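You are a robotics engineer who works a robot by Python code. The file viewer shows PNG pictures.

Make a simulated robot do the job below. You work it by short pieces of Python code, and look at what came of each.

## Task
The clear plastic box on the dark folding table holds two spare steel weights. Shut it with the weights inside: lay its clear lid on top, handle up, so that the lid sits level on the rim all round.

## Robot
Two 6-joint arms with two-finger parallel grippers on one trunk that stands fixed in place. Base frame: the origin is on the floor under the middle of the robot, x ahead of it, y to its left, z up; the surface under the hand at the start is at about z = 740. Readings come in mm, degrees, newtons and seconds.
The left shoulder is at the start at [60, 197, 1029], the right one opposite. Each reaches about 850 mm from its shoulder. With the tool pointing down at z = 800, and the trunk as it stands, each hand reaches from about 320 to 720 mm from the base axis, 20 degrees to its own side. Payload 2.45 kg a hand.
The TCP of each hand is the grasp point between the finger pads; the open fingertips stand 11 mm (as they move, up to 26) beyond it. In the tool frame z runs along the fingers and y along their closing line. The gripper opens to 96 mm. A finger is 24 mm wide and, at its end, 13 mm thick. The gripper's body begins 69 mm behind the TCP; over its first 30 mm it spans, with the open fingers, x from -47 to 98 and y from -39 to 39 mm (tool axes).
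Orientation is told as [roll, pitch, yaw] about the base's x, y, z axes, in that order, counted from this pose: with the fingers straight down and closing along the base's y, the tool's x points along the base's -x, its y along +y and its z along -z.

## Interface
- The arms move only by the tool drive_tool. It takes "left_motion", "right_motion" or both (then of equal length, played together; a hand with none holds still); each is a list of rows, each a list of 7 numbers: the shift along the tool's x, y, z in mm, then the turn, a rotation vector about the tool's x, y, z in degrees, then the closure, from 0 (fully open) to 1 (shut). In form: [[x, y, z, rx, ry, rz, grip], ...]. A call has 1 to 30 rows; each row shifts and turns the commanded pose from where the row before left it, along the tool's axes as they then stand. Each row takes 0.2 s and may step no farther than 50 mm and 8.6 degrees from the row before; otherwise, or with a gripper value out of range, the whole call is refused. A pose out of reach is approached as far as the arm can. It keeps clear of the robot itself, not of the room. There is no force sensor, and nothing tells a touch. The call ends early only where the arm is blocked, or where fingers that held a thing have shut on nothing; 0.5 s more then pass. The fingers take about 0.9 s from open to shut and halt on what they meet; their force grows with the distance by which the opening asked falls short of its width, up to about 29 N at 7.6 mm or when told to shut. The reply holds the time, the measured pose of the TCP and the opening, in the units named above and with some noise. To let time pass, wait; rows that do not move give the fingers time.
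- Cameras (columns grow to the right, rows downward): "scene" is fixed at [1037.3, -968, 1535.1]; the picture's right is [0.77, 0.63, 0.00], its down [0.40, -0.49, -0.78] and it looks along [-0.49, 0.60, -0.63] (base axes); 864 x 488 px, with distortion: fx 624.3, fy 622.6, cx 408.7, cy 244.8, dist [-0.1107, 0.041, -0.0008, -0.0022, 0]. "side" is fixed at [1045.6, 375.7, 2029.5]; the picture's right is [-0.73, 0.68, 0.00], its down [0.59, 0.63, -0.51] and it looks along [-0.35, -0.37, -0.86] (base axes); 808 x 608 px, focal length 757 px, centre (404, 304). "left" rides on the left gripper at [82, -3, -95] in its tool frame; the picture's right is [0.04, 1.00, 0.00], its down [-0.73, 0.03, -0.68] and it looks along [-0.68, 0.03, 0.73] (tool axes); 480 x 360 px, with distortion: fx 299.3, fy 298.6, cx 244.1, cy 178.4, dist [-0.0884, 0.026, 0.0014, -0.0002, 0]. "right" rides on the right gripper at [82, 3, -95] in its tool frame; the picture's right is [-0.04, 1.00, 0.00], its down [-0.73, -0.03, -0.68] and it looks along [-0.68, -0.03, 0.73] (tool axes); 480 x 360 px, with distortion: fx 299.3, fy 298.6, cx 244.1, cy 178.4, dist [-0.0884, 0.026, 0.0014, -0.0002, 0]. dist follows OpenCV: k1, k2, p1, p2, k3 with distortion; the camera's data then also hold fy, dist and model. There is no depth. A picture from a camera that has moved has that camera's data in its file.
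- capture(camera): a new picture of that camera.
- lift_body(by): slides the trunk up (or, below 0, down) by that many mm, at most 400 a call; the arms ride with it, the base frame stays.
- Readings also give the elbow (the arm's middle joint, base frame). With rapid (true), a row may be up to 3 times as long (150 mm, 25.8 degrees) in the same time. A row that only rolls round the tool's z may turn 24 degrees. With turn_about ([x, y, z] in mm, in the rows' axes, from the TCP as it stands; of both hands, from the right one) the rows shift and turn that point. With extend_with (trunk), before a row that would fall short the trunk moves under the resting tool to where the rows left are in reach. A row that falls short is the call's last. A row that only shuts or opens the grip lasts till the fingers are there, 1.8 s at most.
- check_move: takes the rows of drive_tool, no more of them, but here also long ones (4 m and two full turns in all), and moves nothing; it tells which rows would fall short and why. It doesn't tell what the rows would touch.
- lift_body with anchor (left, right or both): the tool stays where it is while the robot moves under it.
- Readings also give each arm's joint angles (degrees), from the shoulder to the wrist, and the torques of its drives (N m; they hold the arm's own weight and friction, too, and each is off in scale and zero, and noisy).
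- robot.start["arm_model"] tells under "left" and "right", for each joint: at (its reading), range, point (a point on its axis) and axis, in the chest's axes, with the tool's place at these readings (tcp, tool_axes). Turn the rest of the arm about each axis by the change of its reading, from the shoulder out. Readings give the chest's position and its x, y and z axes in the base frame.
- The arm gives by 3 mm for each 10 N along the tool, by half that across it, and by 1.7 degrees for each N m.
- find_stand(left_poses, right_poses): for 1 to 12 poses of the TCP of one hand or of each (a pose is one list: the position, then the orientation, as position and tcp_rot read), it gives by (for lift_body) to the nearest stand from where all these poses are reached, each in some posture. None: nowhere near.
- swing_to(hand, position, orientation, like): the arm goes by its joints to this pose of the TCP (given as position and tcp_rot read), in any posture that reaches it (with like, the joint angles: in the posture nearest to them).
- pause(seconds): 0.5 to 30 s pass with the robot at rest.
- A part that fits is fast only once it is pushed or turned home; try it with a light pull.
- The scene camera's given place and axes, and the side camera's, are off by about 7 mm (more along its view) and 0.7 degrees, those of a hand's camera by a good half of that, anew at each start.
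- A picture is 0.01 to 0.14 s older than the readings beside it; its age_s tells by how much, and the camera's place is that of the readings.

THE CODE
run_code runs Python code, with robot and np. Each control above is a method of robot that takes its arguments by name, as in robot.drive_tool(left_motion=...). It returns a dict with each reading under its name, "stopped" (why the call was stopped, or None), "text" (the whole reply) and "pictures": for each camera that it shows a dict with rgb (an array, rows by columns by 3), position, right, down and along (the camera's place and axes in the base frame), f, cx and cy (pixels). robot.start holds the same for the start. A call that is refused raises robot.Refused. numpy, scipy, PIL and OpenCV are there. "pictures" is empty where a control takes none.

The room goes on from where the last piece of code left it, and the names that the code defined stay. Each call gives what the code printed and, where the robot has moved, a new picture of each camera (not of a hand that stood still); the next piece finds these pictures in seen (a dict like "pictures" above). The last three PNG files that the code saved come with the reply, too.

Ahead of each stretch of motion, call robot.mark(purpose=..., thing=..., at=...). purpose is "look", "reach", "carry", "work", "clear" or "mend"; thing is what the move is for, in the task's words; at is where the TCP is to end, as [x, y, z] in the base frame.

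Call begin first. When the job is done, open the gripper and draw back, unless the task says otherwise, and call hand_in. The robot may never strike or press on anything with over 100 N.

Request:
begin()

```text
The code runs in /workdir/runs/start0.
time_s: 0.0
left_position: [517.7, -55.1, 985.2]
left_tcp_rot: [0.0, 0.0, -0.1]
left_grip_width: 96.0
left_joint angles: [-33.0, 49.9, 0.0, 68.8, -17.4, 73.3, 39.8]
left_joint torques: [-5.68, -17.15, 0.52, -5.57, 0.08, 0.04, -0.05]
left_elbow: [291.9, 120.7, 1257.8]
right_position: [395.1, -364.4, 1086.2]
right_tcp_rot: [0.1, 0.0, 0.0]
right_grip_width: 96.2
right_joint angles: [10.4, 2.9, 0.0, 96.5, -20.2, 77.6, -6.5]
right_joint torques: [-2.98, -8.15, -0.19, -6.32, 0.13, -0.1, 0.07]
right_elbow: [109.5, -318.7, 1338.6]
trunk travel left (down, up): [-504.0, 86.0]
chest position: [2.3, 0.3, 1028.1]
chest axes: [[1.0, -0.0004, -0.0006], [0.0004, 1.0, 0.0], [0.0006, 0.0, 1.0]]
at 0 s; pictures: scene, right, left, side
```

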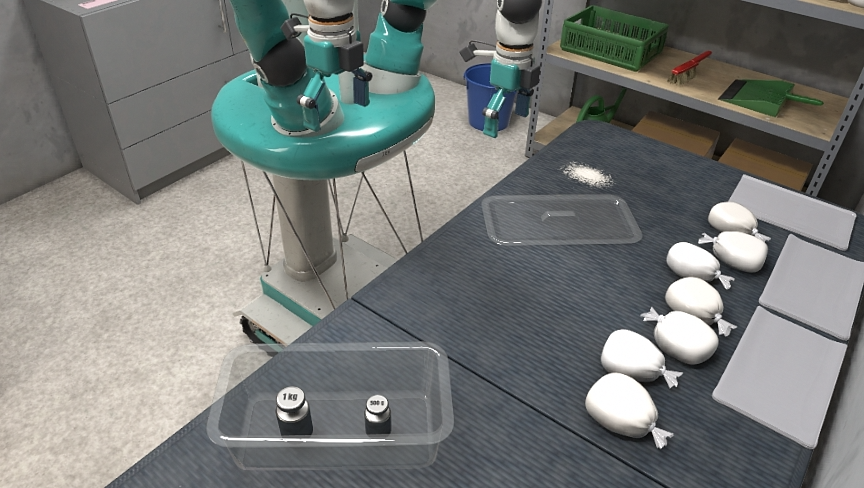

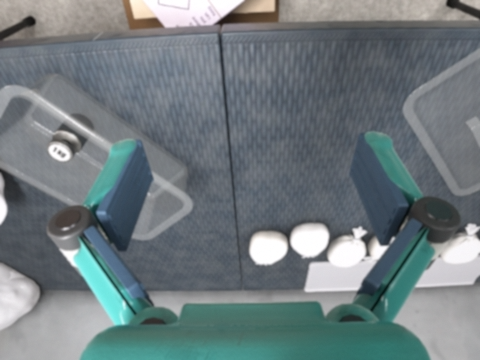

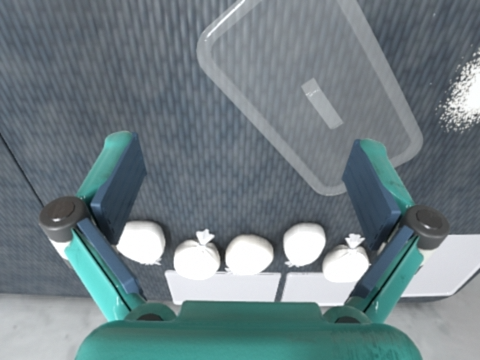

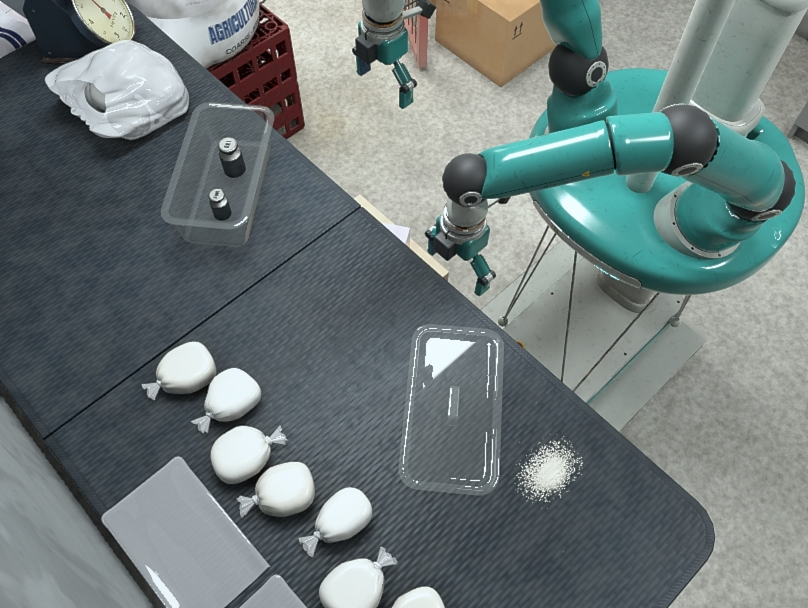

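```python
import cv2, json
from PIL import Image
S=robot.start
print(S.keys())
for k,v in S['pictures'].items():
    print(k,{a:b for a,b in v.items() if a!='rgb'})
    Image.fromarray(v['rgb']).save(f'p0_{k}.png')
print(S['arm_model'])
def crop(p,box,s,name,grid=None):
    rgb=p['rgb'] if isinstance(p,dict) else p
    x0,y0,x1,y1=box
    im=cv2.resize(rgb[y0:y1,x0:x1],None,fx=s,fy=s,interpolation=cv2.INTER_CUBIC)
    Image.fromarray(im).save(name)
P0=S['pictures']
crop(P0['scene'],(190,320,470,488),5,'a.png')
crop(P0['scene'],(465,175,665,265),7,'b.png')
crop(P0['side'],(380,310,530,510),6,'c.png')
```

```text
dict_keys(['stopped', 'text', 'time_s', 'left_position', 'left_tcp_rot', 'left_grip_width', 'left_joint angles', 'left_joint torques', 'left_elbow', 'right_position', 'right_tcp_rot', 'right_grip_width', 'right_joint angles', 'right_joint torques', 'right_elbow', 'trunk travel left (down, up)', 'chest position', 'chest axes', 'pictures', 'arm_model'])
scene {'position': array([1037.3, -968. , 1535.1]), 'right': array([0.7741, 0.633 , 0.    ]), 'down': array([ 0.3994, -0.4884, -0.7759]), 'along': array([-0.4911,  0.6006, -0.6309]), 'f': 624.3, 'cx': 408.7, 'cy': 244.8, 'fy': 622.6, 'dist': array([-0.1107,  0.041 , -0.0008, -0.0022,  0.    ]), 'model': 'radial', 'age_s': 0.035}
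right {'position': array([ 312.9, -362.4, 1182.1]), 'right': array([0.0401, 0.9992, 0.0017]), 'down': array([ 0.7337, -0.0307,  0.6786]), 'along': array([ 0.6782, -0.026 , -0.7345]), 'f': 299.3, 'cx': 244.1, 'cy': 178.4, 'fy': 298.6, 'dist': array([-0.0884,  0.026 ,  0.0014, -0.0002,  0.    ]), 'model': 'radial', 'age_s': 0.029}
left {'position': array([ 437.1,  -58.2, 1081. ]), 'right': array([-0.0397,  0.9992, -0.0014]), 'down': array([0.7341, 0.0302, 0.6783]), 'along': array([ 0.6778,  0.0259, -0.7348]), 'f': 299.3, 'cx': 244.1, 'cy': 178.4, 'fy': 298.6, 'dist': array([-0.0884,  0.026 ,  0.0014, -0.0002,  0.    ]), 'model': 'radial', 'age_s': 0.033}
side {'position': array([1045.6,  375.7, 2029.5]), 'right': array([-0.7307,  0.6827,  0.    ]), 'down': array([ 0.5886,  0.6299, -0.5067]), 'along': array([-0.3459, -0.3702, -0.8621]), 'f': 756.9, 'cx': 404.0, 'cy': 304.0, 'age_s': 0.035}
{'left': {'at': [-33.04, 49.91, 0.0, 68.8, -17.43, 73.28, 39.81], 'range': [[-129.0, 129.0], [-84.0, 118.0], [0.0, 0.0], [2.0, 147.0], [-164.0, 164.0], [-115.0, 115.0], [-172.0, 172.0]], 'point': [[59.5, 143.0, -147.0], [59.4, 197.2, 1.5], [123.8, 180.1, 76.7], [293.2, 119.0, 230.8], [374.5, 64.9, 237.1], [517.2, -54.2, 181.5], [517.2, -54.2, 111.5]], 'axis': [[-0.0005, 0.3429, 0.9394], [0.5454, 0.7875, -0.2872], [0.0, 0.0, 0.0], [0.5454, 0.7875, -0.2872], [-0.7354, 0.6139, 0.2869], [0.6408, 0.7677, -0.0002], [-0.0005, 0.0007, 1.0]], 'slides': [False, False, False, False, False, False, False], 'tcp': [517.3, -54.3, -40.1], 'tool_axes': [[-1.0, 0.0007, -0.0005], [0.0007, 1.0, -0.0007], [0.0005, -0.0007, -1.0]]}, 'right': {'at': [10.39, 2.91, 0.0, 96.53, -20.19, 77.58, -6.51], 'range': [[-129.0, 129.0], [-84.0, 118.0], [0.0, 0.0], [2.0, 147.0], [-164.0, 164.0], [-115.0, 115.0], [-172.0, 172.0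]], 'point': [[59.5, -142.9, -147.0], [59.4, -197.2, 1.5], [64.4, -232.4, 95.4], [110.8, -320.1, 310.7], [205.1, -343.2, 323.7], [393.3, -364.7, 282.1], [393.3, -364.7, 212.1]], 'axis': [[0.0005, 0.3429, -0.9394], [0.1802, 0.924, 0.3373], [0.0, 0.0, 0.0], [0.1802, 0.924, 0.3373], [0.9704, -0.1109, -0.2145], [0.1136, 0.9935, 0.0002], [0.0006, 0.0002, -1.0]], 'slides': [False, False, False, False, False, False, False], 'tcp': [393.4, -364.7, 60.5], 'tool_axes': [[-1.0, 0.0003, -0.0006], [0.0003, 1.0, 0.0002], [0.0006, 0.0002, -1.0]]}}
at 0 s; pictures: a.png, b.png, c.png
```

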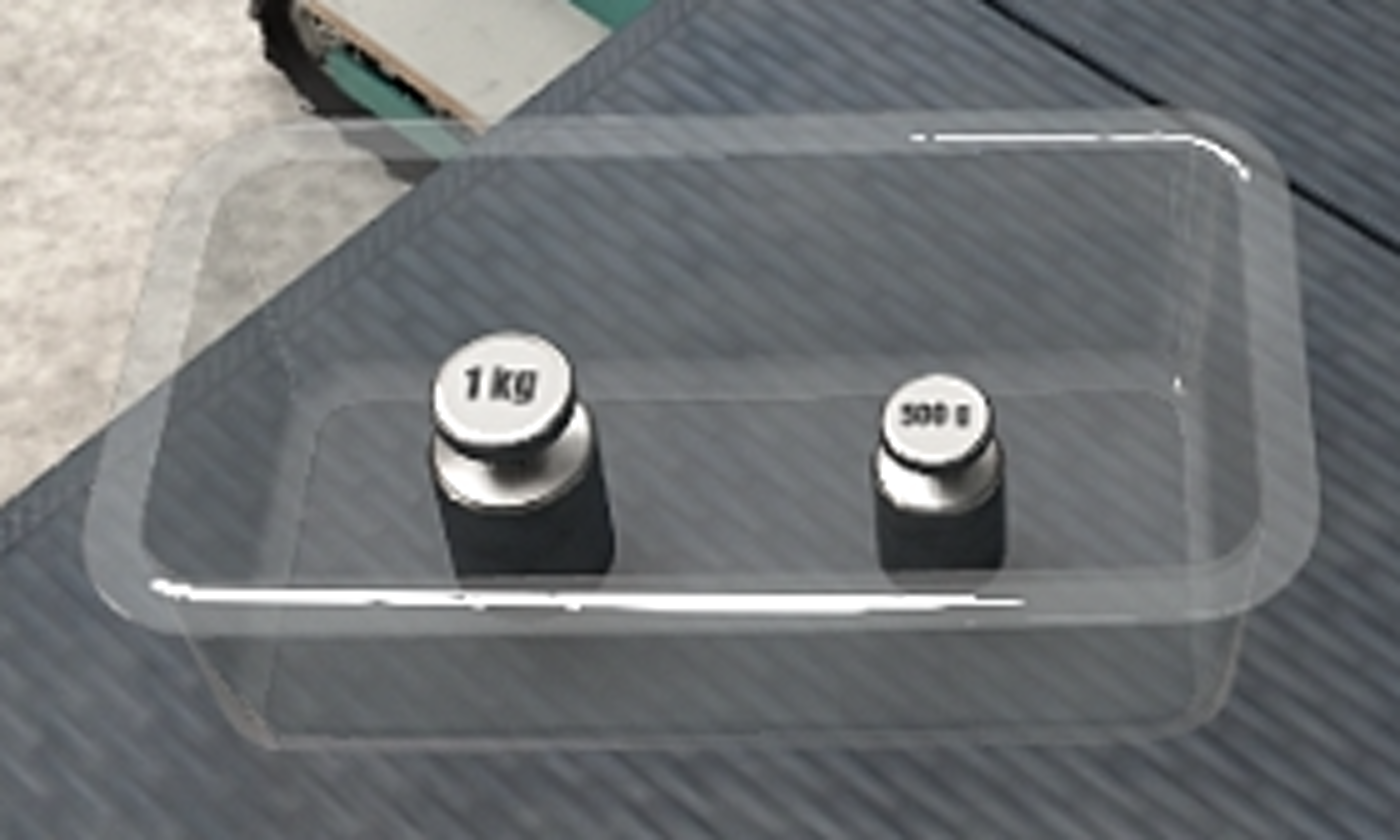

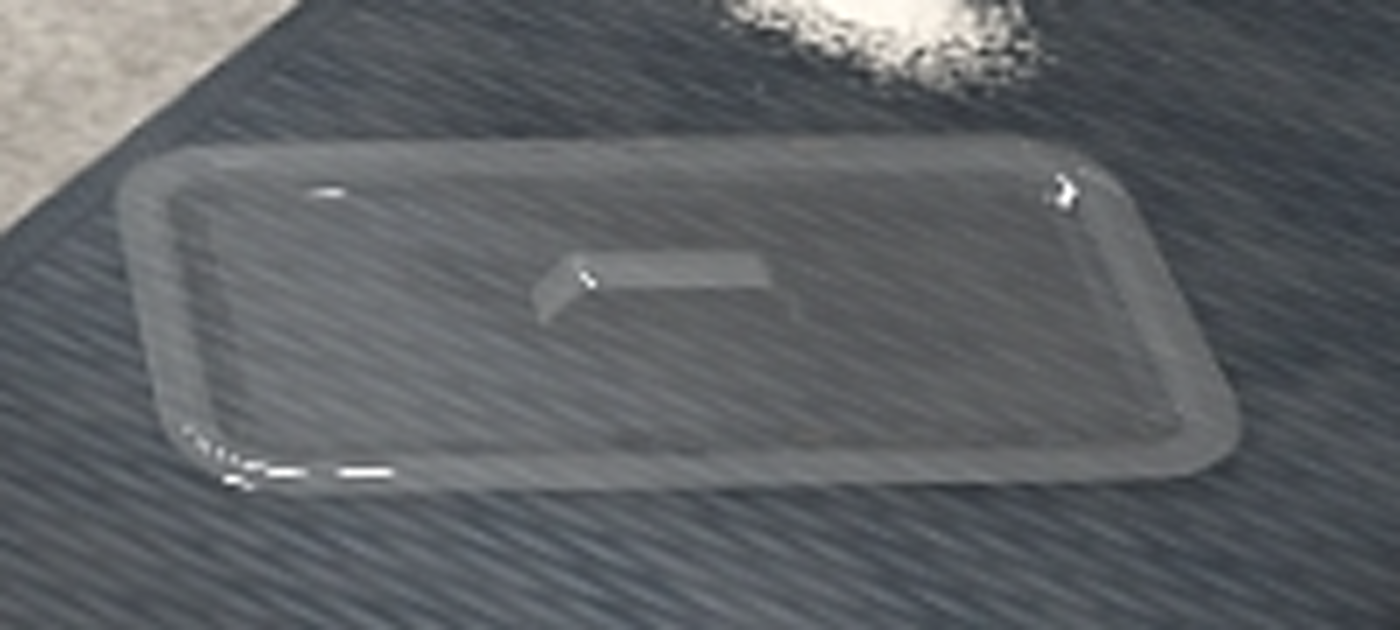

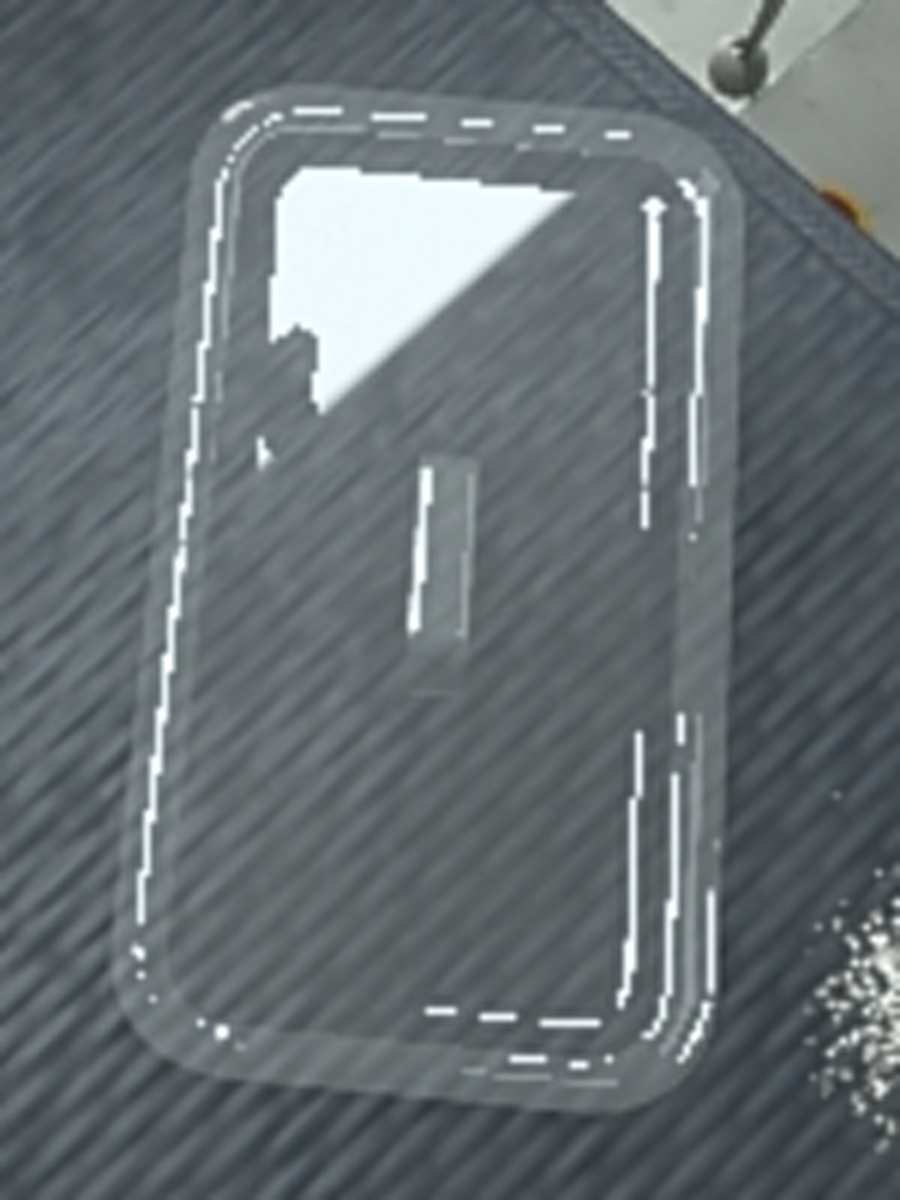

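```python
def cap(cam,n=6):
    ims=[];ps=[]
    for i in range(n):
        r=robot.capture(camera=cam); p=r['pictures'][cam]; ims.append(p['rgb'].astype(float)); ps.append(p)
    p=dict(p); p['rgbf']=np.mean(ims,0); p['rgb']=p['rgbf'].round().astype(np.uint8)
    for k in ['position','right','down','along']:
        p[k]=np.mean([q[k] for q in ps],0)
    return p
r=robot.capture(camera='left'); print({k:v for k,v in r.items() if k!='pictures'})
A={c:cap(c) for c in ['scene','side','left','right']}
for c in A: print(c,A[c]['position'],A[c]['along'])
crop(A['side'],(145,85,295,260),7,'a.png')
crop(A['left'],(180,0,450,220),5,'b.png')
crop(A['right'],(0,55,220,260),6,'c.png')
```

```text
{'stopped': None, 'text': 'taken', 'taken': ''}
scene [1037.3 -968.  1535.1] [-0.4911  0.6006 -0.6309]
side [1045.6  375.7 2029.5] [-0.3459 -0.3702 -0.8621]
left [ 437.1  -58.2 1081. ] [ 0.6778  0.0259 -0.7348]
right [ 312.9 -362.4 1182.1] [ 0.6782 -0.026  -0.7345]
at 0 s; pictures: a.png, b.png, c.png
```

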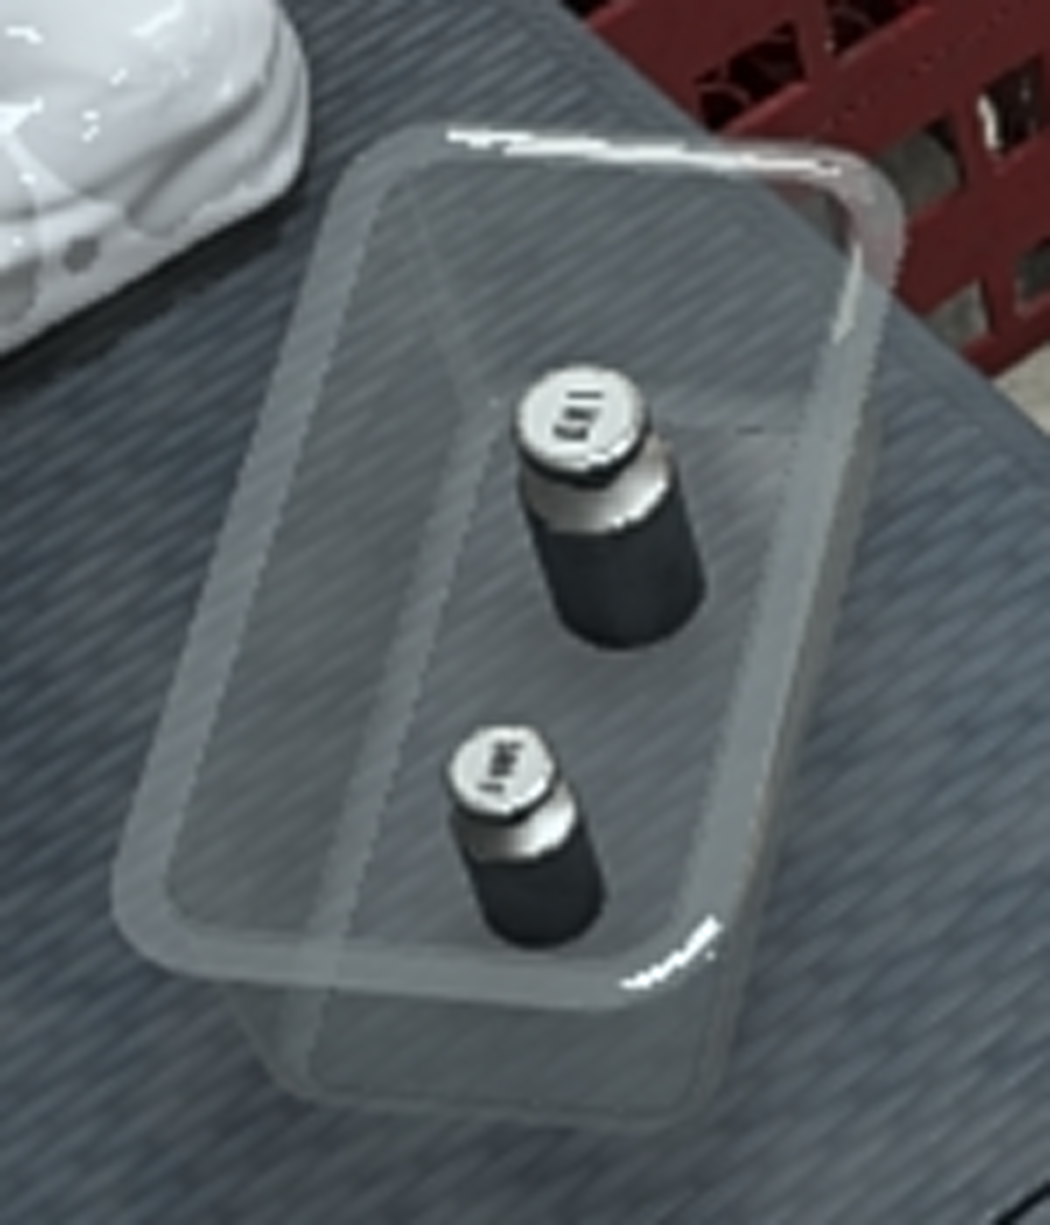

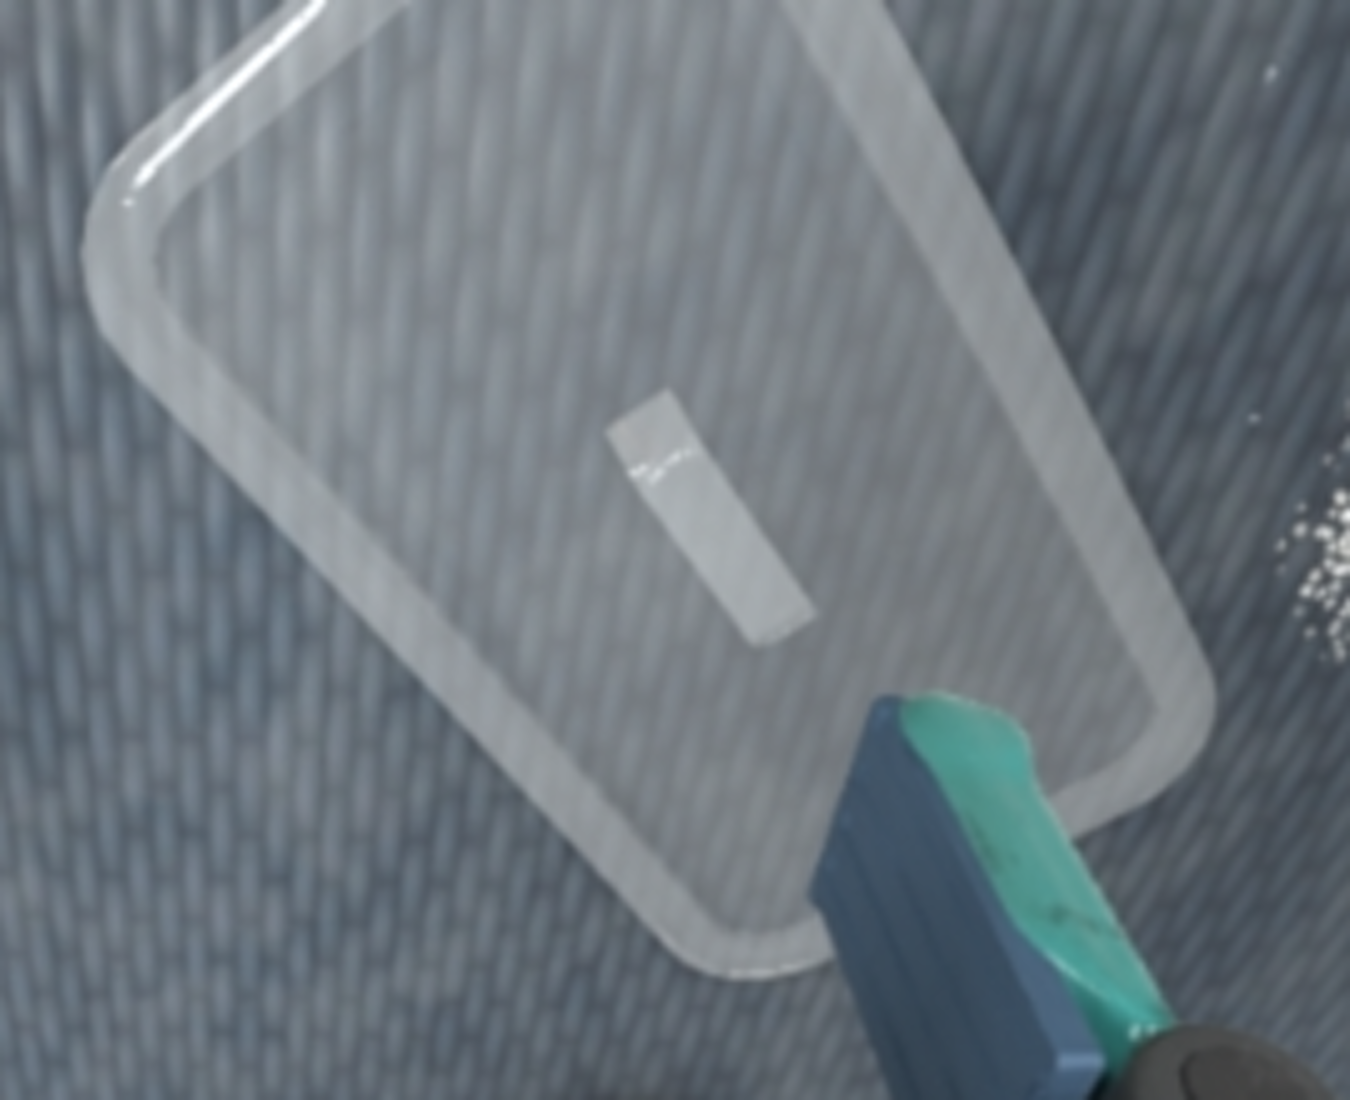

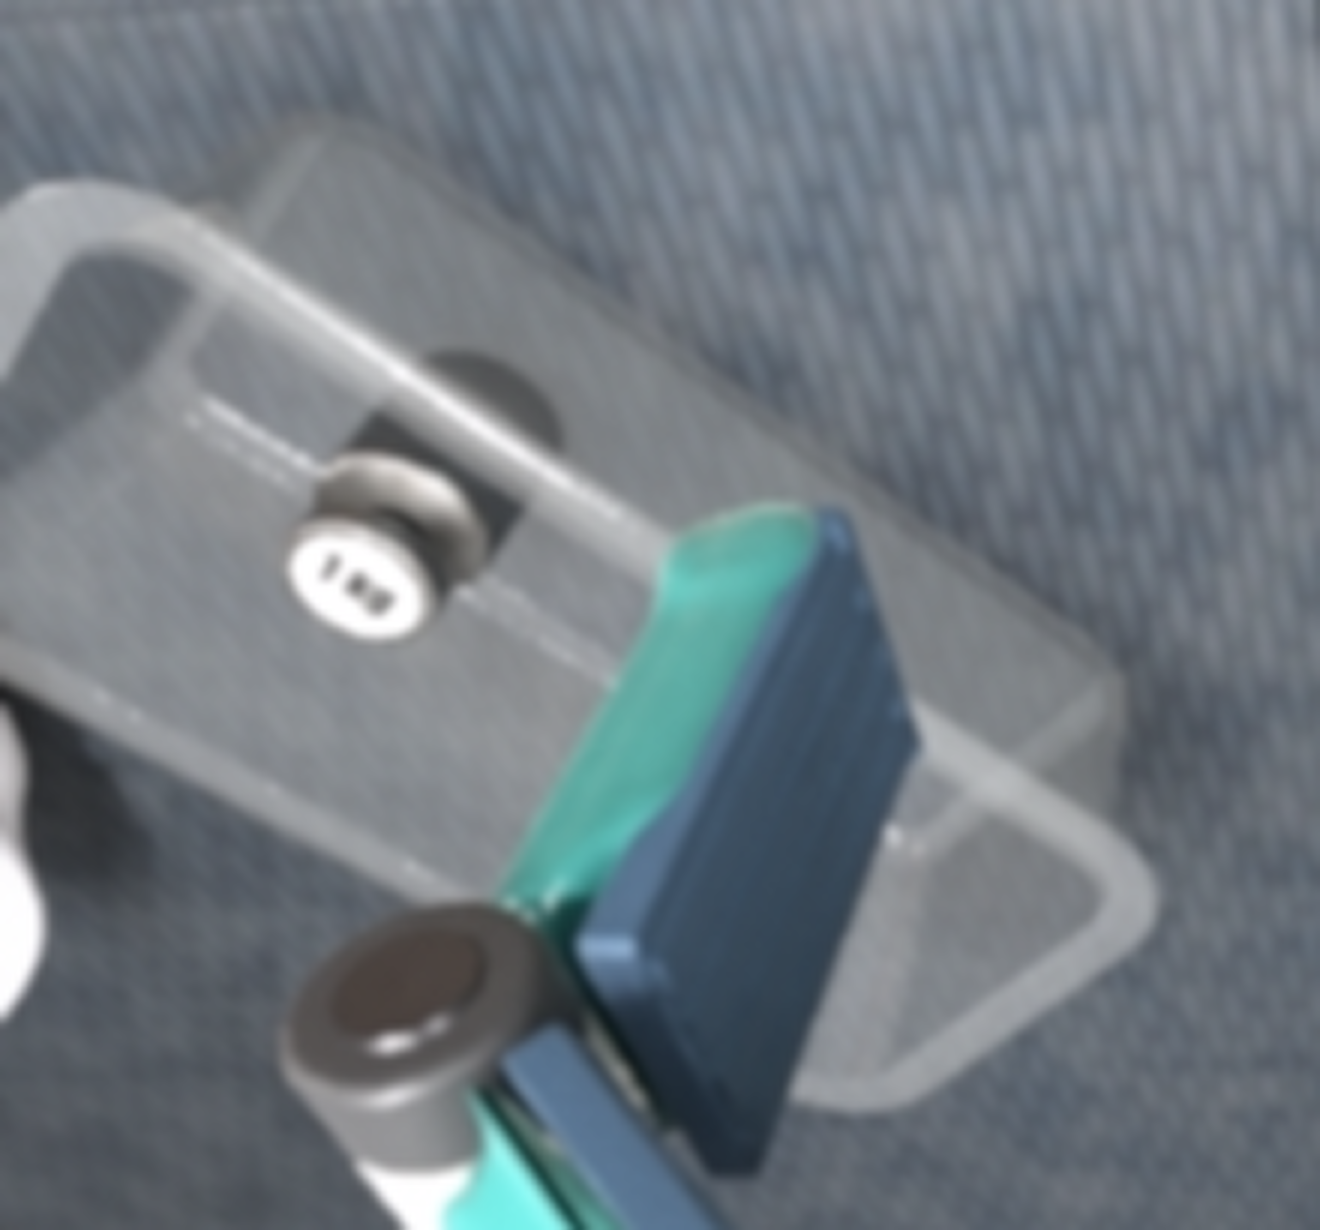

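```python
from scipy.optimize import least_squares
from scipy.spatial.transform import Rotation as Rot
def K(p): return np.array([[p['f'],0,p['cx']],[0,p.get('fy',p['f']),p['cy']],[0,0,1.]])
def D(p): return np.array(p.get('dist',np.zeros(5)),float)
def RC(p):
    R=np.stack([p['right'],p['down'],p['along']],1); u,_,vt=np.linalg.svd(R); return u@vt
def proj(p,X):
    X=np.atleast_2d(X).astype(float); c=(X-p['position'])@RC(p)
    x=c[:,0]/c[:,2];y=c[:,1]/c[:,2];k1,k2,p1,p2,k3=D(p);r2=x*x+y*y
    f=1+k1*r2+k2*r2*r2+k3*r2**3
    xd=x*f+2*p1*x*y+p2*(r2+2*x*x); yd=y*f+p1*(r2+2*y*y)+2*p2*x*y
    return np.stack([p['f']*xd+p['cx'],p.get('fy',p['f'])*yd+p['cy']],1)
def rays(p,uv):
    uv=np.atleast_2d(uv).astype(float)
    n=cv2.undistortPointsIter(uv.reshape(-1,1,2),K(p),D(p),None,None,(3,50,1e-10)).reshape(-1,2)
    d=np.c_[n,np.ones(len(n))]@RC(p).T
    return d/np.linalg.norm(d,axis=1,keepdims=True)
def onz(p,uv,z):
    d=rays(p,uv); t=(z-p['position'][2])/d[:,2]; return p['position']+d*t[:,None]
def tri(obs):
    M=np.zeros((3,3));b=np.zeros(3)
    for p,uv in obs:
        d=rays(p,uv)[0];Q=np.eye(3)-np.outer(d,d);M+=Q;b+=Q@p['position']
    X=np.linalg.solve(M,b)
    return X,[np.round(proj(p,X)[0]-np.ravel(uv),1) for p,uv in obs]
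def c2p(pts,x0,y0,s): return (np.array(pts,float)+.5)/s-.5+[x0,y0]
box_pts={
'scene':c2p([(400,119),(700,114),(1000,109),(1160,106),(1260,130),(1293,220),(1308,380),(1320,500),(1290,592),(1150,622),(800,628),(500,632),(220,636),(110,605),(84,530),(120,380),(160,225),(215,145)],190,320,5),
'side':c2p([(480,124),(650,135),(800,146),(880,172),(905,240),(860,470),(810,700),(762,880),(700,985),(600,1008),(400,994),(230,981),(135,950),(113,880),(180,660),(260,415),(330,200),(380,140)],145,85,7),
'right':c2p([(90,179),(200,213),(400,352),(640,512),(950,718),(1110,828),(1159,900),(1110,968),(940,1085),(860,1110),(420,900),(200,785),(20,686),(10,203)],0,55,6)}
lid_pts={
'scene':c2p([(250,146),(600,139),(980,132),(1100,165),(1170,270),(1230,390),(1225,462),(1100,480),(700,488),(320,495),(190,462),(150,370),(120,220),(140,163)],465,175,7),
'side':c2p([(330,86),(500,100),(660,114),(725,145),(745,220),(733,600),(718,980),(690,1080),(600,1110),(400,1095),(220,1077),(135,1035),(114,950),(152,570),(190,190),(225,105)],380,310,6),
'left':c2p([(265,20),(140,130),(85,250),(120,355),(350,610),(650,930),(750,980),(1100,826),(1185,775),(1216,700),(1185,610),(1050,335),(895,20)],180,0,5)}
def sdrr(xy,cx,cy,th,L,W,r):
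    c,s=np.cos(np.radians(th)),np.sin(np.radians(th))
    d=xy[:,:2]-[cx,cy];u=np.abs(d@[c,s])-(L/2-r);v=np.abs(d@[-s,c])-(W/2-r)
    return np.hypot(np.maximum(u,0),np.maximum(v,0))+np.minimum(np.maximum(u,v),0)-r
for nm,pts,z,x0 in [('box',box_pts,860,[500,-620,40,300,170,25]),('lid',lid_pts,750,[550,40,40,300,170,25])]:
    for c in pts:
        X=onz(A[c],pts[c],z); r=least_squares(lambda q:sdrr(X,*q),x0); print(nm,c,z,r.x.round(1),np.std(r.fun).round(2))
    r=least_squares(lambda q:np.concatenate([sdrr(onz(A[c],pts[c],q[6]),*q[:6]) for c in pts]),x0+[z]); print(nm,r.x.round(1),np.std(r.fun))
print(tri([(A['scene'],c2p([(503,386)],190,320,5)),(A['side'],c2p([(582,417)],145,85,7)),(A['right'],c2p([(360,583)],0,55,6))]))
print(tri([(A['scene'],c2p([(937,417)],190,320,5)),(A['side'],c2p([(502,768)],145,85,7))]))
print(tri([(A['scene'],c2p([(675,270)],465,175,7)),(A['side'],c2p([(443,550)],380,310,6)),(A['left'],c2p([(725,550)],180,0,5))]))
```

```text
box scene 860 [ 628.1 -628.3   40.6  312.6  169.4 -341.7] 3.36
box side 860 [ 620.  -621.5   40.4  319.3  175.6  -92.3] 3.31
box right 860 [ 601.1 -603.4   40.4  302.2  163.5   34.2] 0.42
box [ 615.4 -625.6   40.8  326.2  177.4   35.1  844.3] 6.035313138271321
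lid scene 750 [617.5  52.5  41.2 323.3 176.8  34.5] 0.5
lid side 750 [610.5  41.8  40.1 321.6 173.1  -0.7] 3.16
lid left 750 [614.6  47.   41.3 315.5 171.1  36.3] 0.51
lid [614.3  45.4  41.2 321.  173.2  33.7 753.3] 3.8298061088254323
(array([ 573.35716026, -661.71346106,  832.70606653]), [array([-1.1, -0.6]), array([2.2, 4.1]), array([-5.2,  2.7])])
(array([ 666.46282927, -587.56095394,  823.52393548]), [array([-1.7, -1.4]), array([-0.9,  1.2])])
(array([615.14460514,  44.83161649, 766.74055586]), [array([-2.6, -0.3]), array([-0.1,  1.8]), array([-0. ,  2.7])])
at 0 s; pictures: none, as the robot has not moved
```

```python
R0=np.diag([-1.,1,-1])
def Rrpy(rpy): return Rot.from_euler('xyz',rpy,degrees=True).as_matrix()@R0
def rpyR(R): return Rot.from_matrix(R@R0.T).as_euler('xyz',degrees=True)
def Rg(th,al,ph):
    # al: lean about handle axis (fingers point to -v), ph: lean about closing axis (fingers point to +u)
    return (Rot.from_euler('z',th,degrees=True)*Rot.from_euler('x',-al,degrees=True)*Rot.from_euler('y',-ph,degrees=True)).as_matrix()@R0
print(Rg(41,20,0)[:,2],Rg(41,0,20)[:,2])
for al in [0,15,18,20,22,24,26,30]:
    for ph in [0,10,20,30]:
        R=Rg(41,al,ph); o=list(rpyR(R))
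        try:
            r=robot.find_stand(right_poses=[[615,-625,855]+o]); t=r['text']
        except Exception as e: t=str(e)
        w=np.array([615,-625,855])-221.6*R[:,2]
        print(al,ph,np.linalg.norm(w-[62,-197,1029.6]).round(0),t.replace('\n',' | ')[:150])
```

```text
[ 0.2243854  -0.25812588 -0.93969262] [ 0.25812588  0.2243854  -0.93969262]
0 0 701.0 by: None
0 10 694.0 by: None
0 20 689.0 by: None
0 30 687.0 by: None
15 0 644.0 by: None
15 10 638.0 by: None
15 20 635.0 by: None
15 30 637.0 by: None
18 0 633.0 by: None
18 10 627.0 by: None
18 20 625.0 by: None
18 30 627.0 by: None
20 0 626.0 by: None
20 10 620.0 by: None
20 20 618.0 by: None
20 30 621.0 by: None
22 0 619.0 by: None
22 10 613.0 by: None
22 20 611.0 by: None
22 30 614.0 by: None
24 0 612.0 by: None
24 10 606.0 by: None
24 20 604.0 by: None
24 30 608.0 by: None
26 0 605.0 by: None
26 10 599.0 by: None
26 20 598.0 by: None
26 30 602.0 by: None
30 0 591.0 by: 0.0
30 10 585.0 by: 0.0
30 20 585.0 by: 0.0
30 30 590.0 by: 0.0
at 0 s; pictures: scene, side
```

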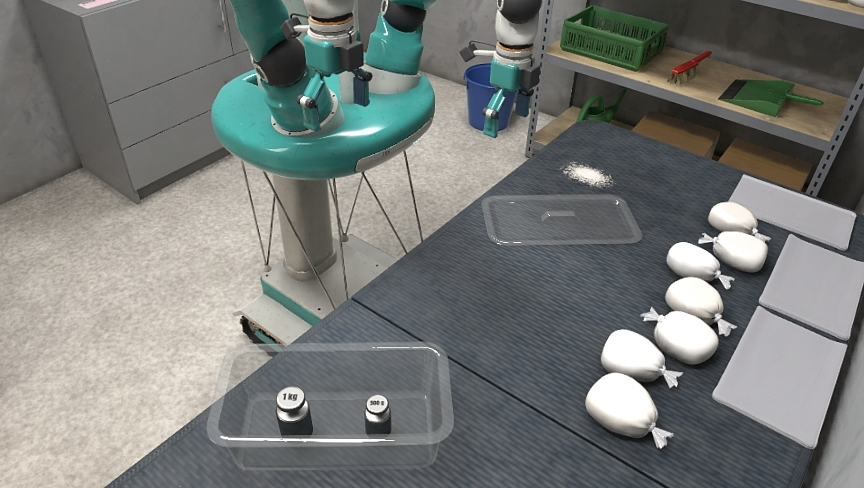

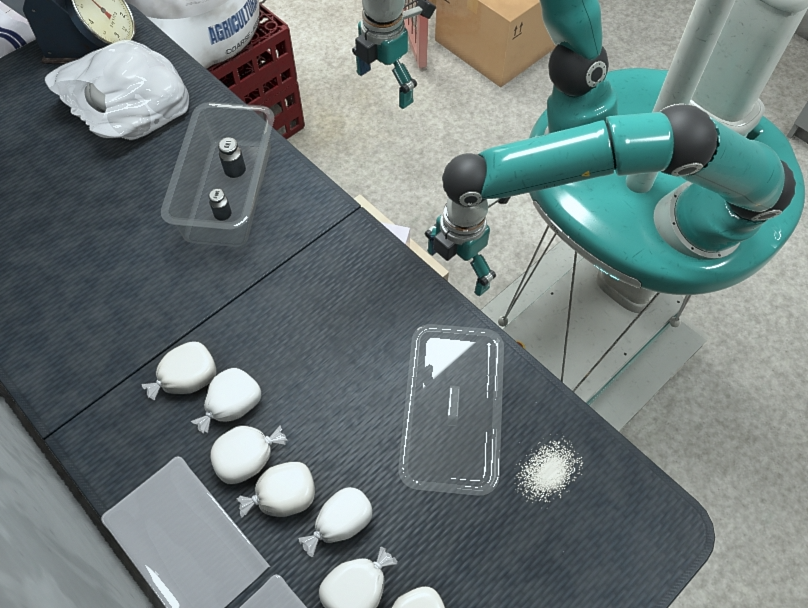

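```python
def ortho(p,z,xr,yr,res=1.0):
    xs=np.arange(xr[0],xr[1],res); ys=np.arange(yr[0],yr[1],res)
    Y,X=np.meshgrid(ys,xs); P=np.c_[X.ravel(),Y.ravel(),np.full(X.size,z)]
    uv=proj(p,P).astype(np.float32)
    c=(P-p['position'])@RC(p); bad=(c[:,2]<=0)|(np.hypot(c[:,0],c[:,1])>1.3*c[:,2]); uv[bad]=-10
    return cv2.remap(p['rgb'],uv[:,0].reshape(X.shape),uv[:,1].reshape(X.shape),cv2.INTER_CUBIC)
O={c:ortho(A[c],740,(350,1300),(-900,500),1.5) for c in A}
Image.fromarray(np.vstack([np.hstack([O['scene'],O['side']]),np.hstack([O['right'],O['left']])])).save('a.png')
def enh(p,box,s,name,lo=1,hi=99):
    x0,y0,x1,y1=box; g=p['rgbf'][y0:y1,x0:x1]
    a,b=np.percentile(g,[lo,hi]); g=np.clip((g-a)/(b-a),0,1)*255
    im=cv2.resize(g.astype(np.float32),None,fx=s,fy=s,interpolation=cv2.INTER_CUBIC).clip(0,255).astype(np.uint8)
    if name: Image.fromarray(im).save(name)
    return im
enh(A['scene'],(530,200,590,232),22,'b.png')
crop(A['right'],(30,110,470,360),4,'c.png')
```

```text
at 0 s; pictures: a.png, b.png, c.png
```

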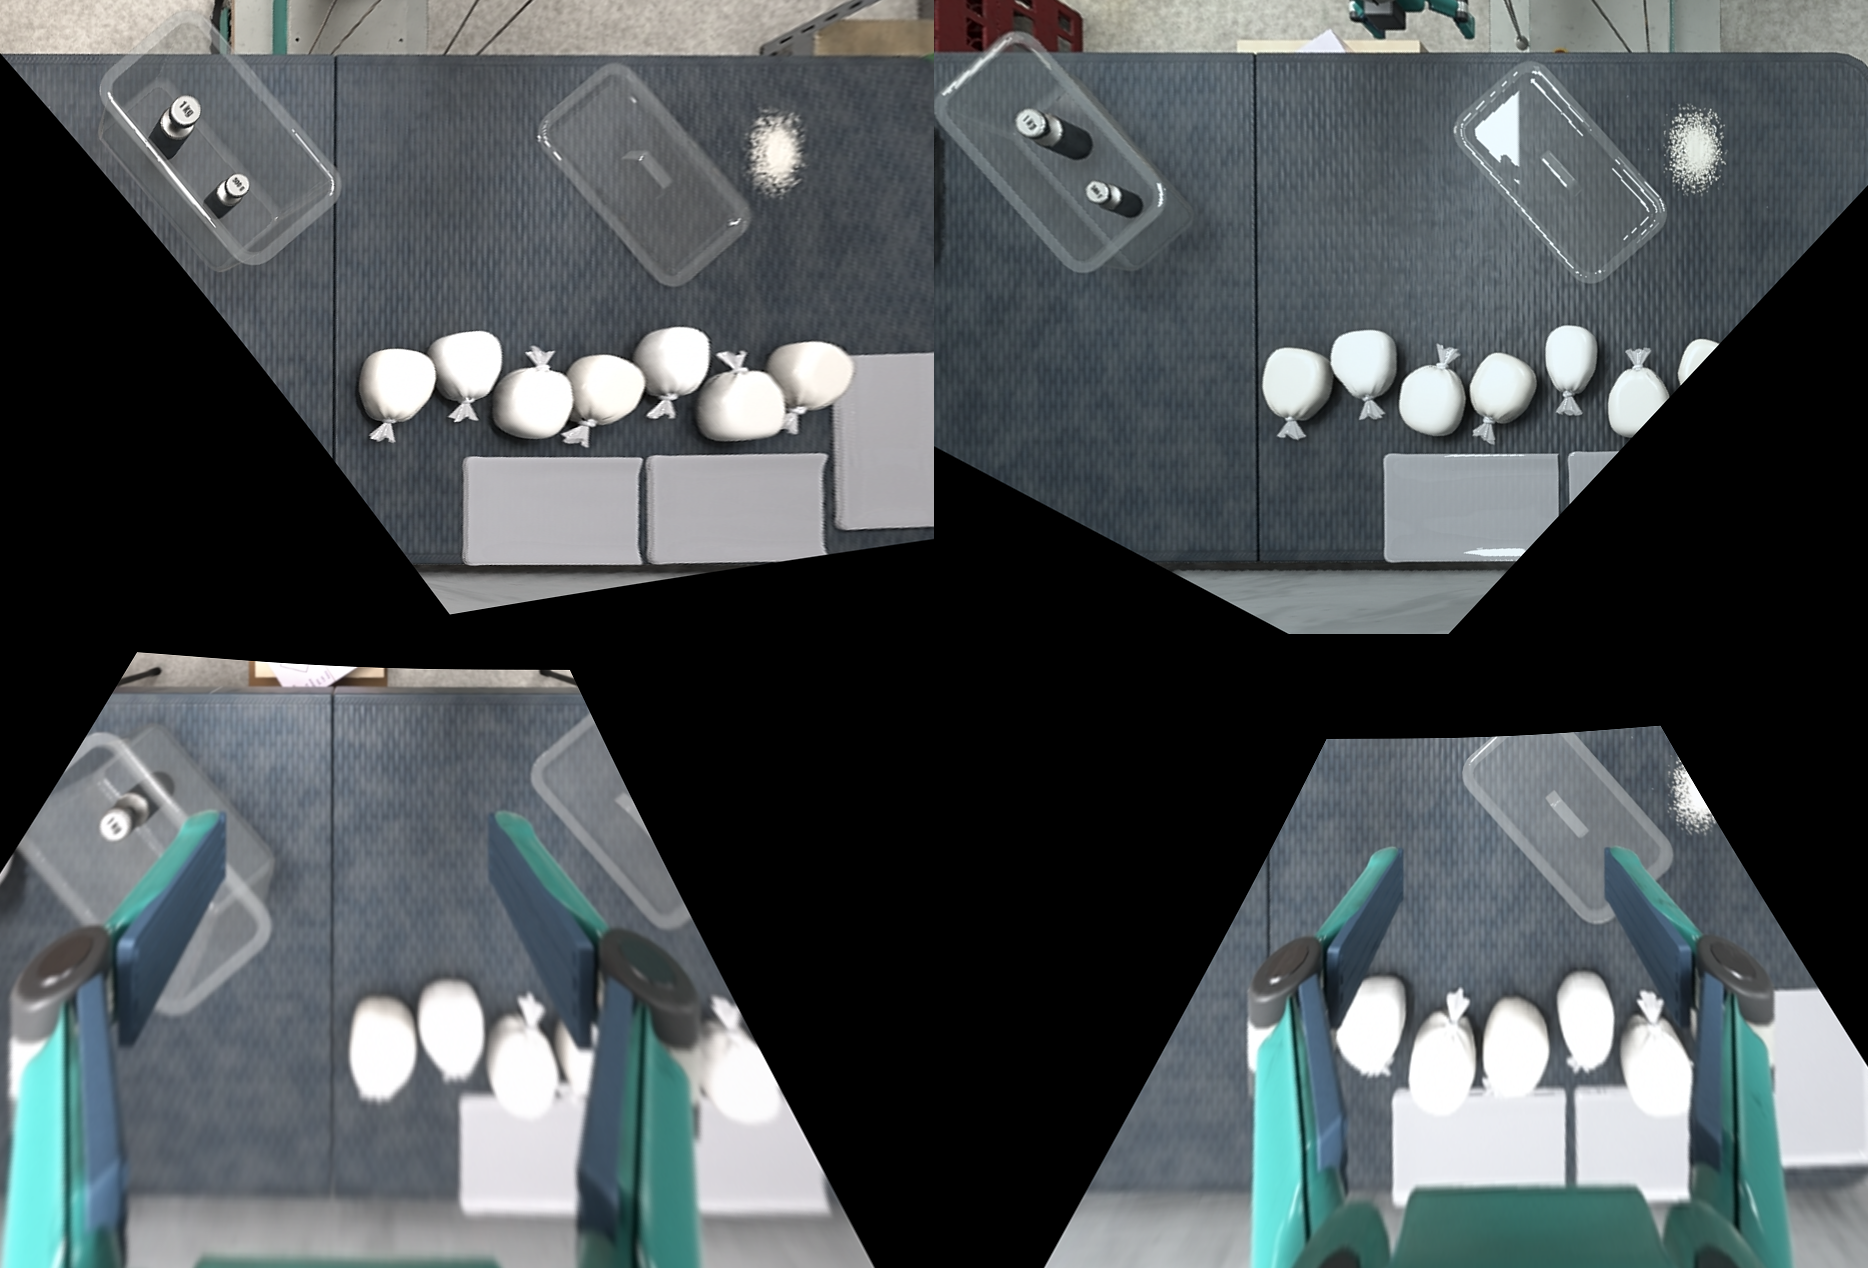

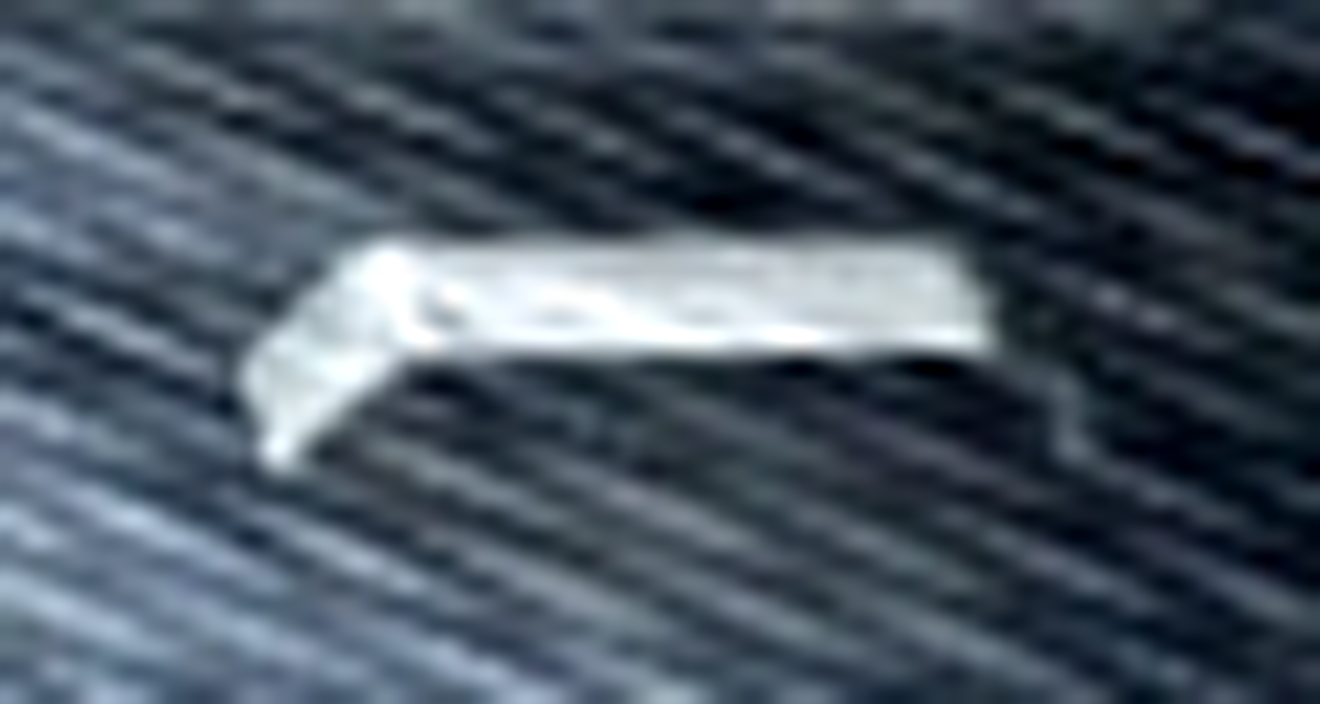

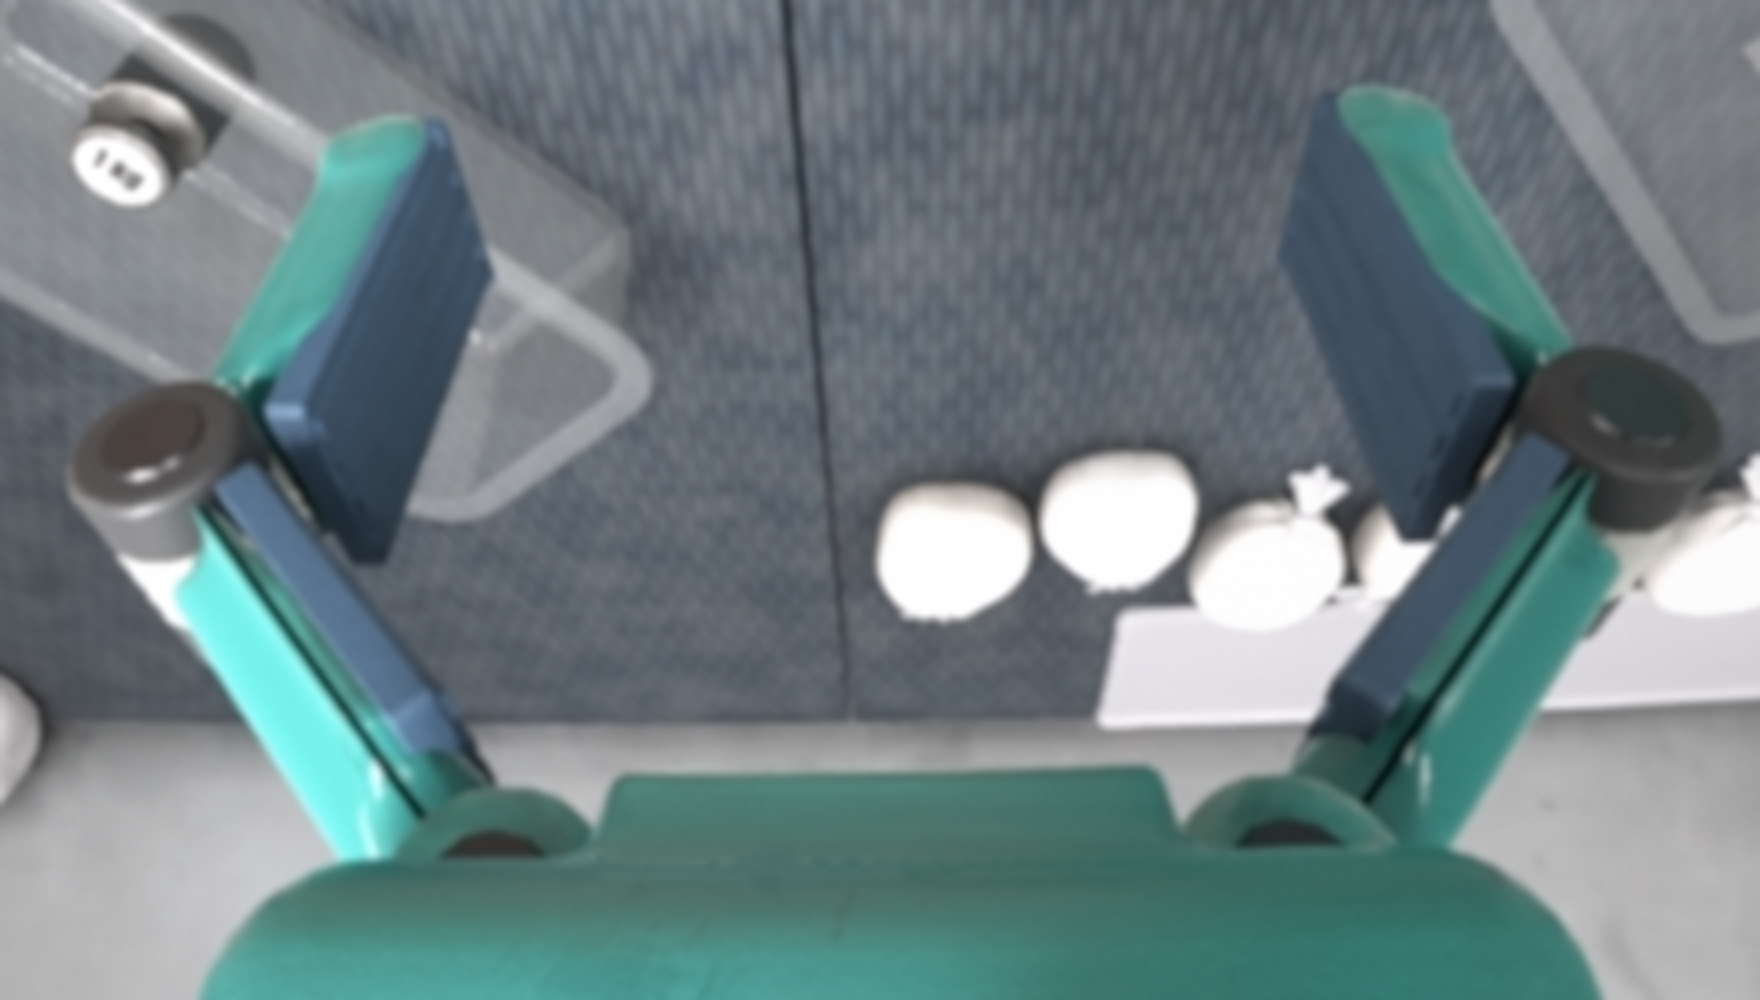

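```python
pR=np.array(S['right_position'],float); RR=Rrpy(S['right_tcp_rot'])
def rows_from(p,R,poses):
    rows=[]
    for q,Q,g in poses:
        q=np.array(q,float)
        rows.append([float(a) for a in np.r_[R.T@(q-p),Rot.from_matrix(R.T@Q).as_rotvec(degrees=True),g]]); p,R=q,Q
    return rows
for al,ph in [(0,0),(18,15),(20,15),(22,15),(24,15),(26,15),(28,15)]:
    R=Rg(41,al,ph)
    r=robot.check_move(right_motion=rows_from(pR,RR,[([550,-400,900],R,0),([615,-625,860],R,0)]))
    w=np.array([615,-625,860])-221.6*R[:,2]
    print(al,ph,np.linalg.norm(w-[62,-197,1029.6]).round(0),r['text'])
r=robot.check_move(right_motion=rows_from(pR,RR,[([550,-100,850],Rg(41,0,0),0),([615,46,770],Rg(41,0,0),0)])); print(r['text'])
print(r.keys())
```

```text
0 0 701.0 right hand would fall short: row 2 (row 2: the arm is stretched; short by 103.0 mm and 0.0 degrees; no clear posture reaches the last pose from here; with extend_with the robot looks for a place from which the rows are in reach)
18 15 626.0 right hand would fall short: row 2 (row 2: the arm is stretched; short by 3.0 mm and 0.0 degrees; the last pose is in reach with the trunk moved by 50.0 mm; with extend_with the robot looks for a place from which the rows are in reach)
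20 15 619.0 every row is in reach
22 15 611.0 every row is in reach
24 15 605.0 every row is in reach
26 15 598.0 every row is in reach
28 15 591.0 every row is in reach
right hand would fall short: row 1, 2 (row 1: the arm would meet the other arm; short by 60.0 mm and 6.0 degrees; no clear posture reaches the last pose from here; with extend_with the robot looks for a place from which the rows are in reach)
dict_keys(['stopped', 'text', 'right hand would fall short', 'pictures'])
at 0 s; pictures: scene, side
```

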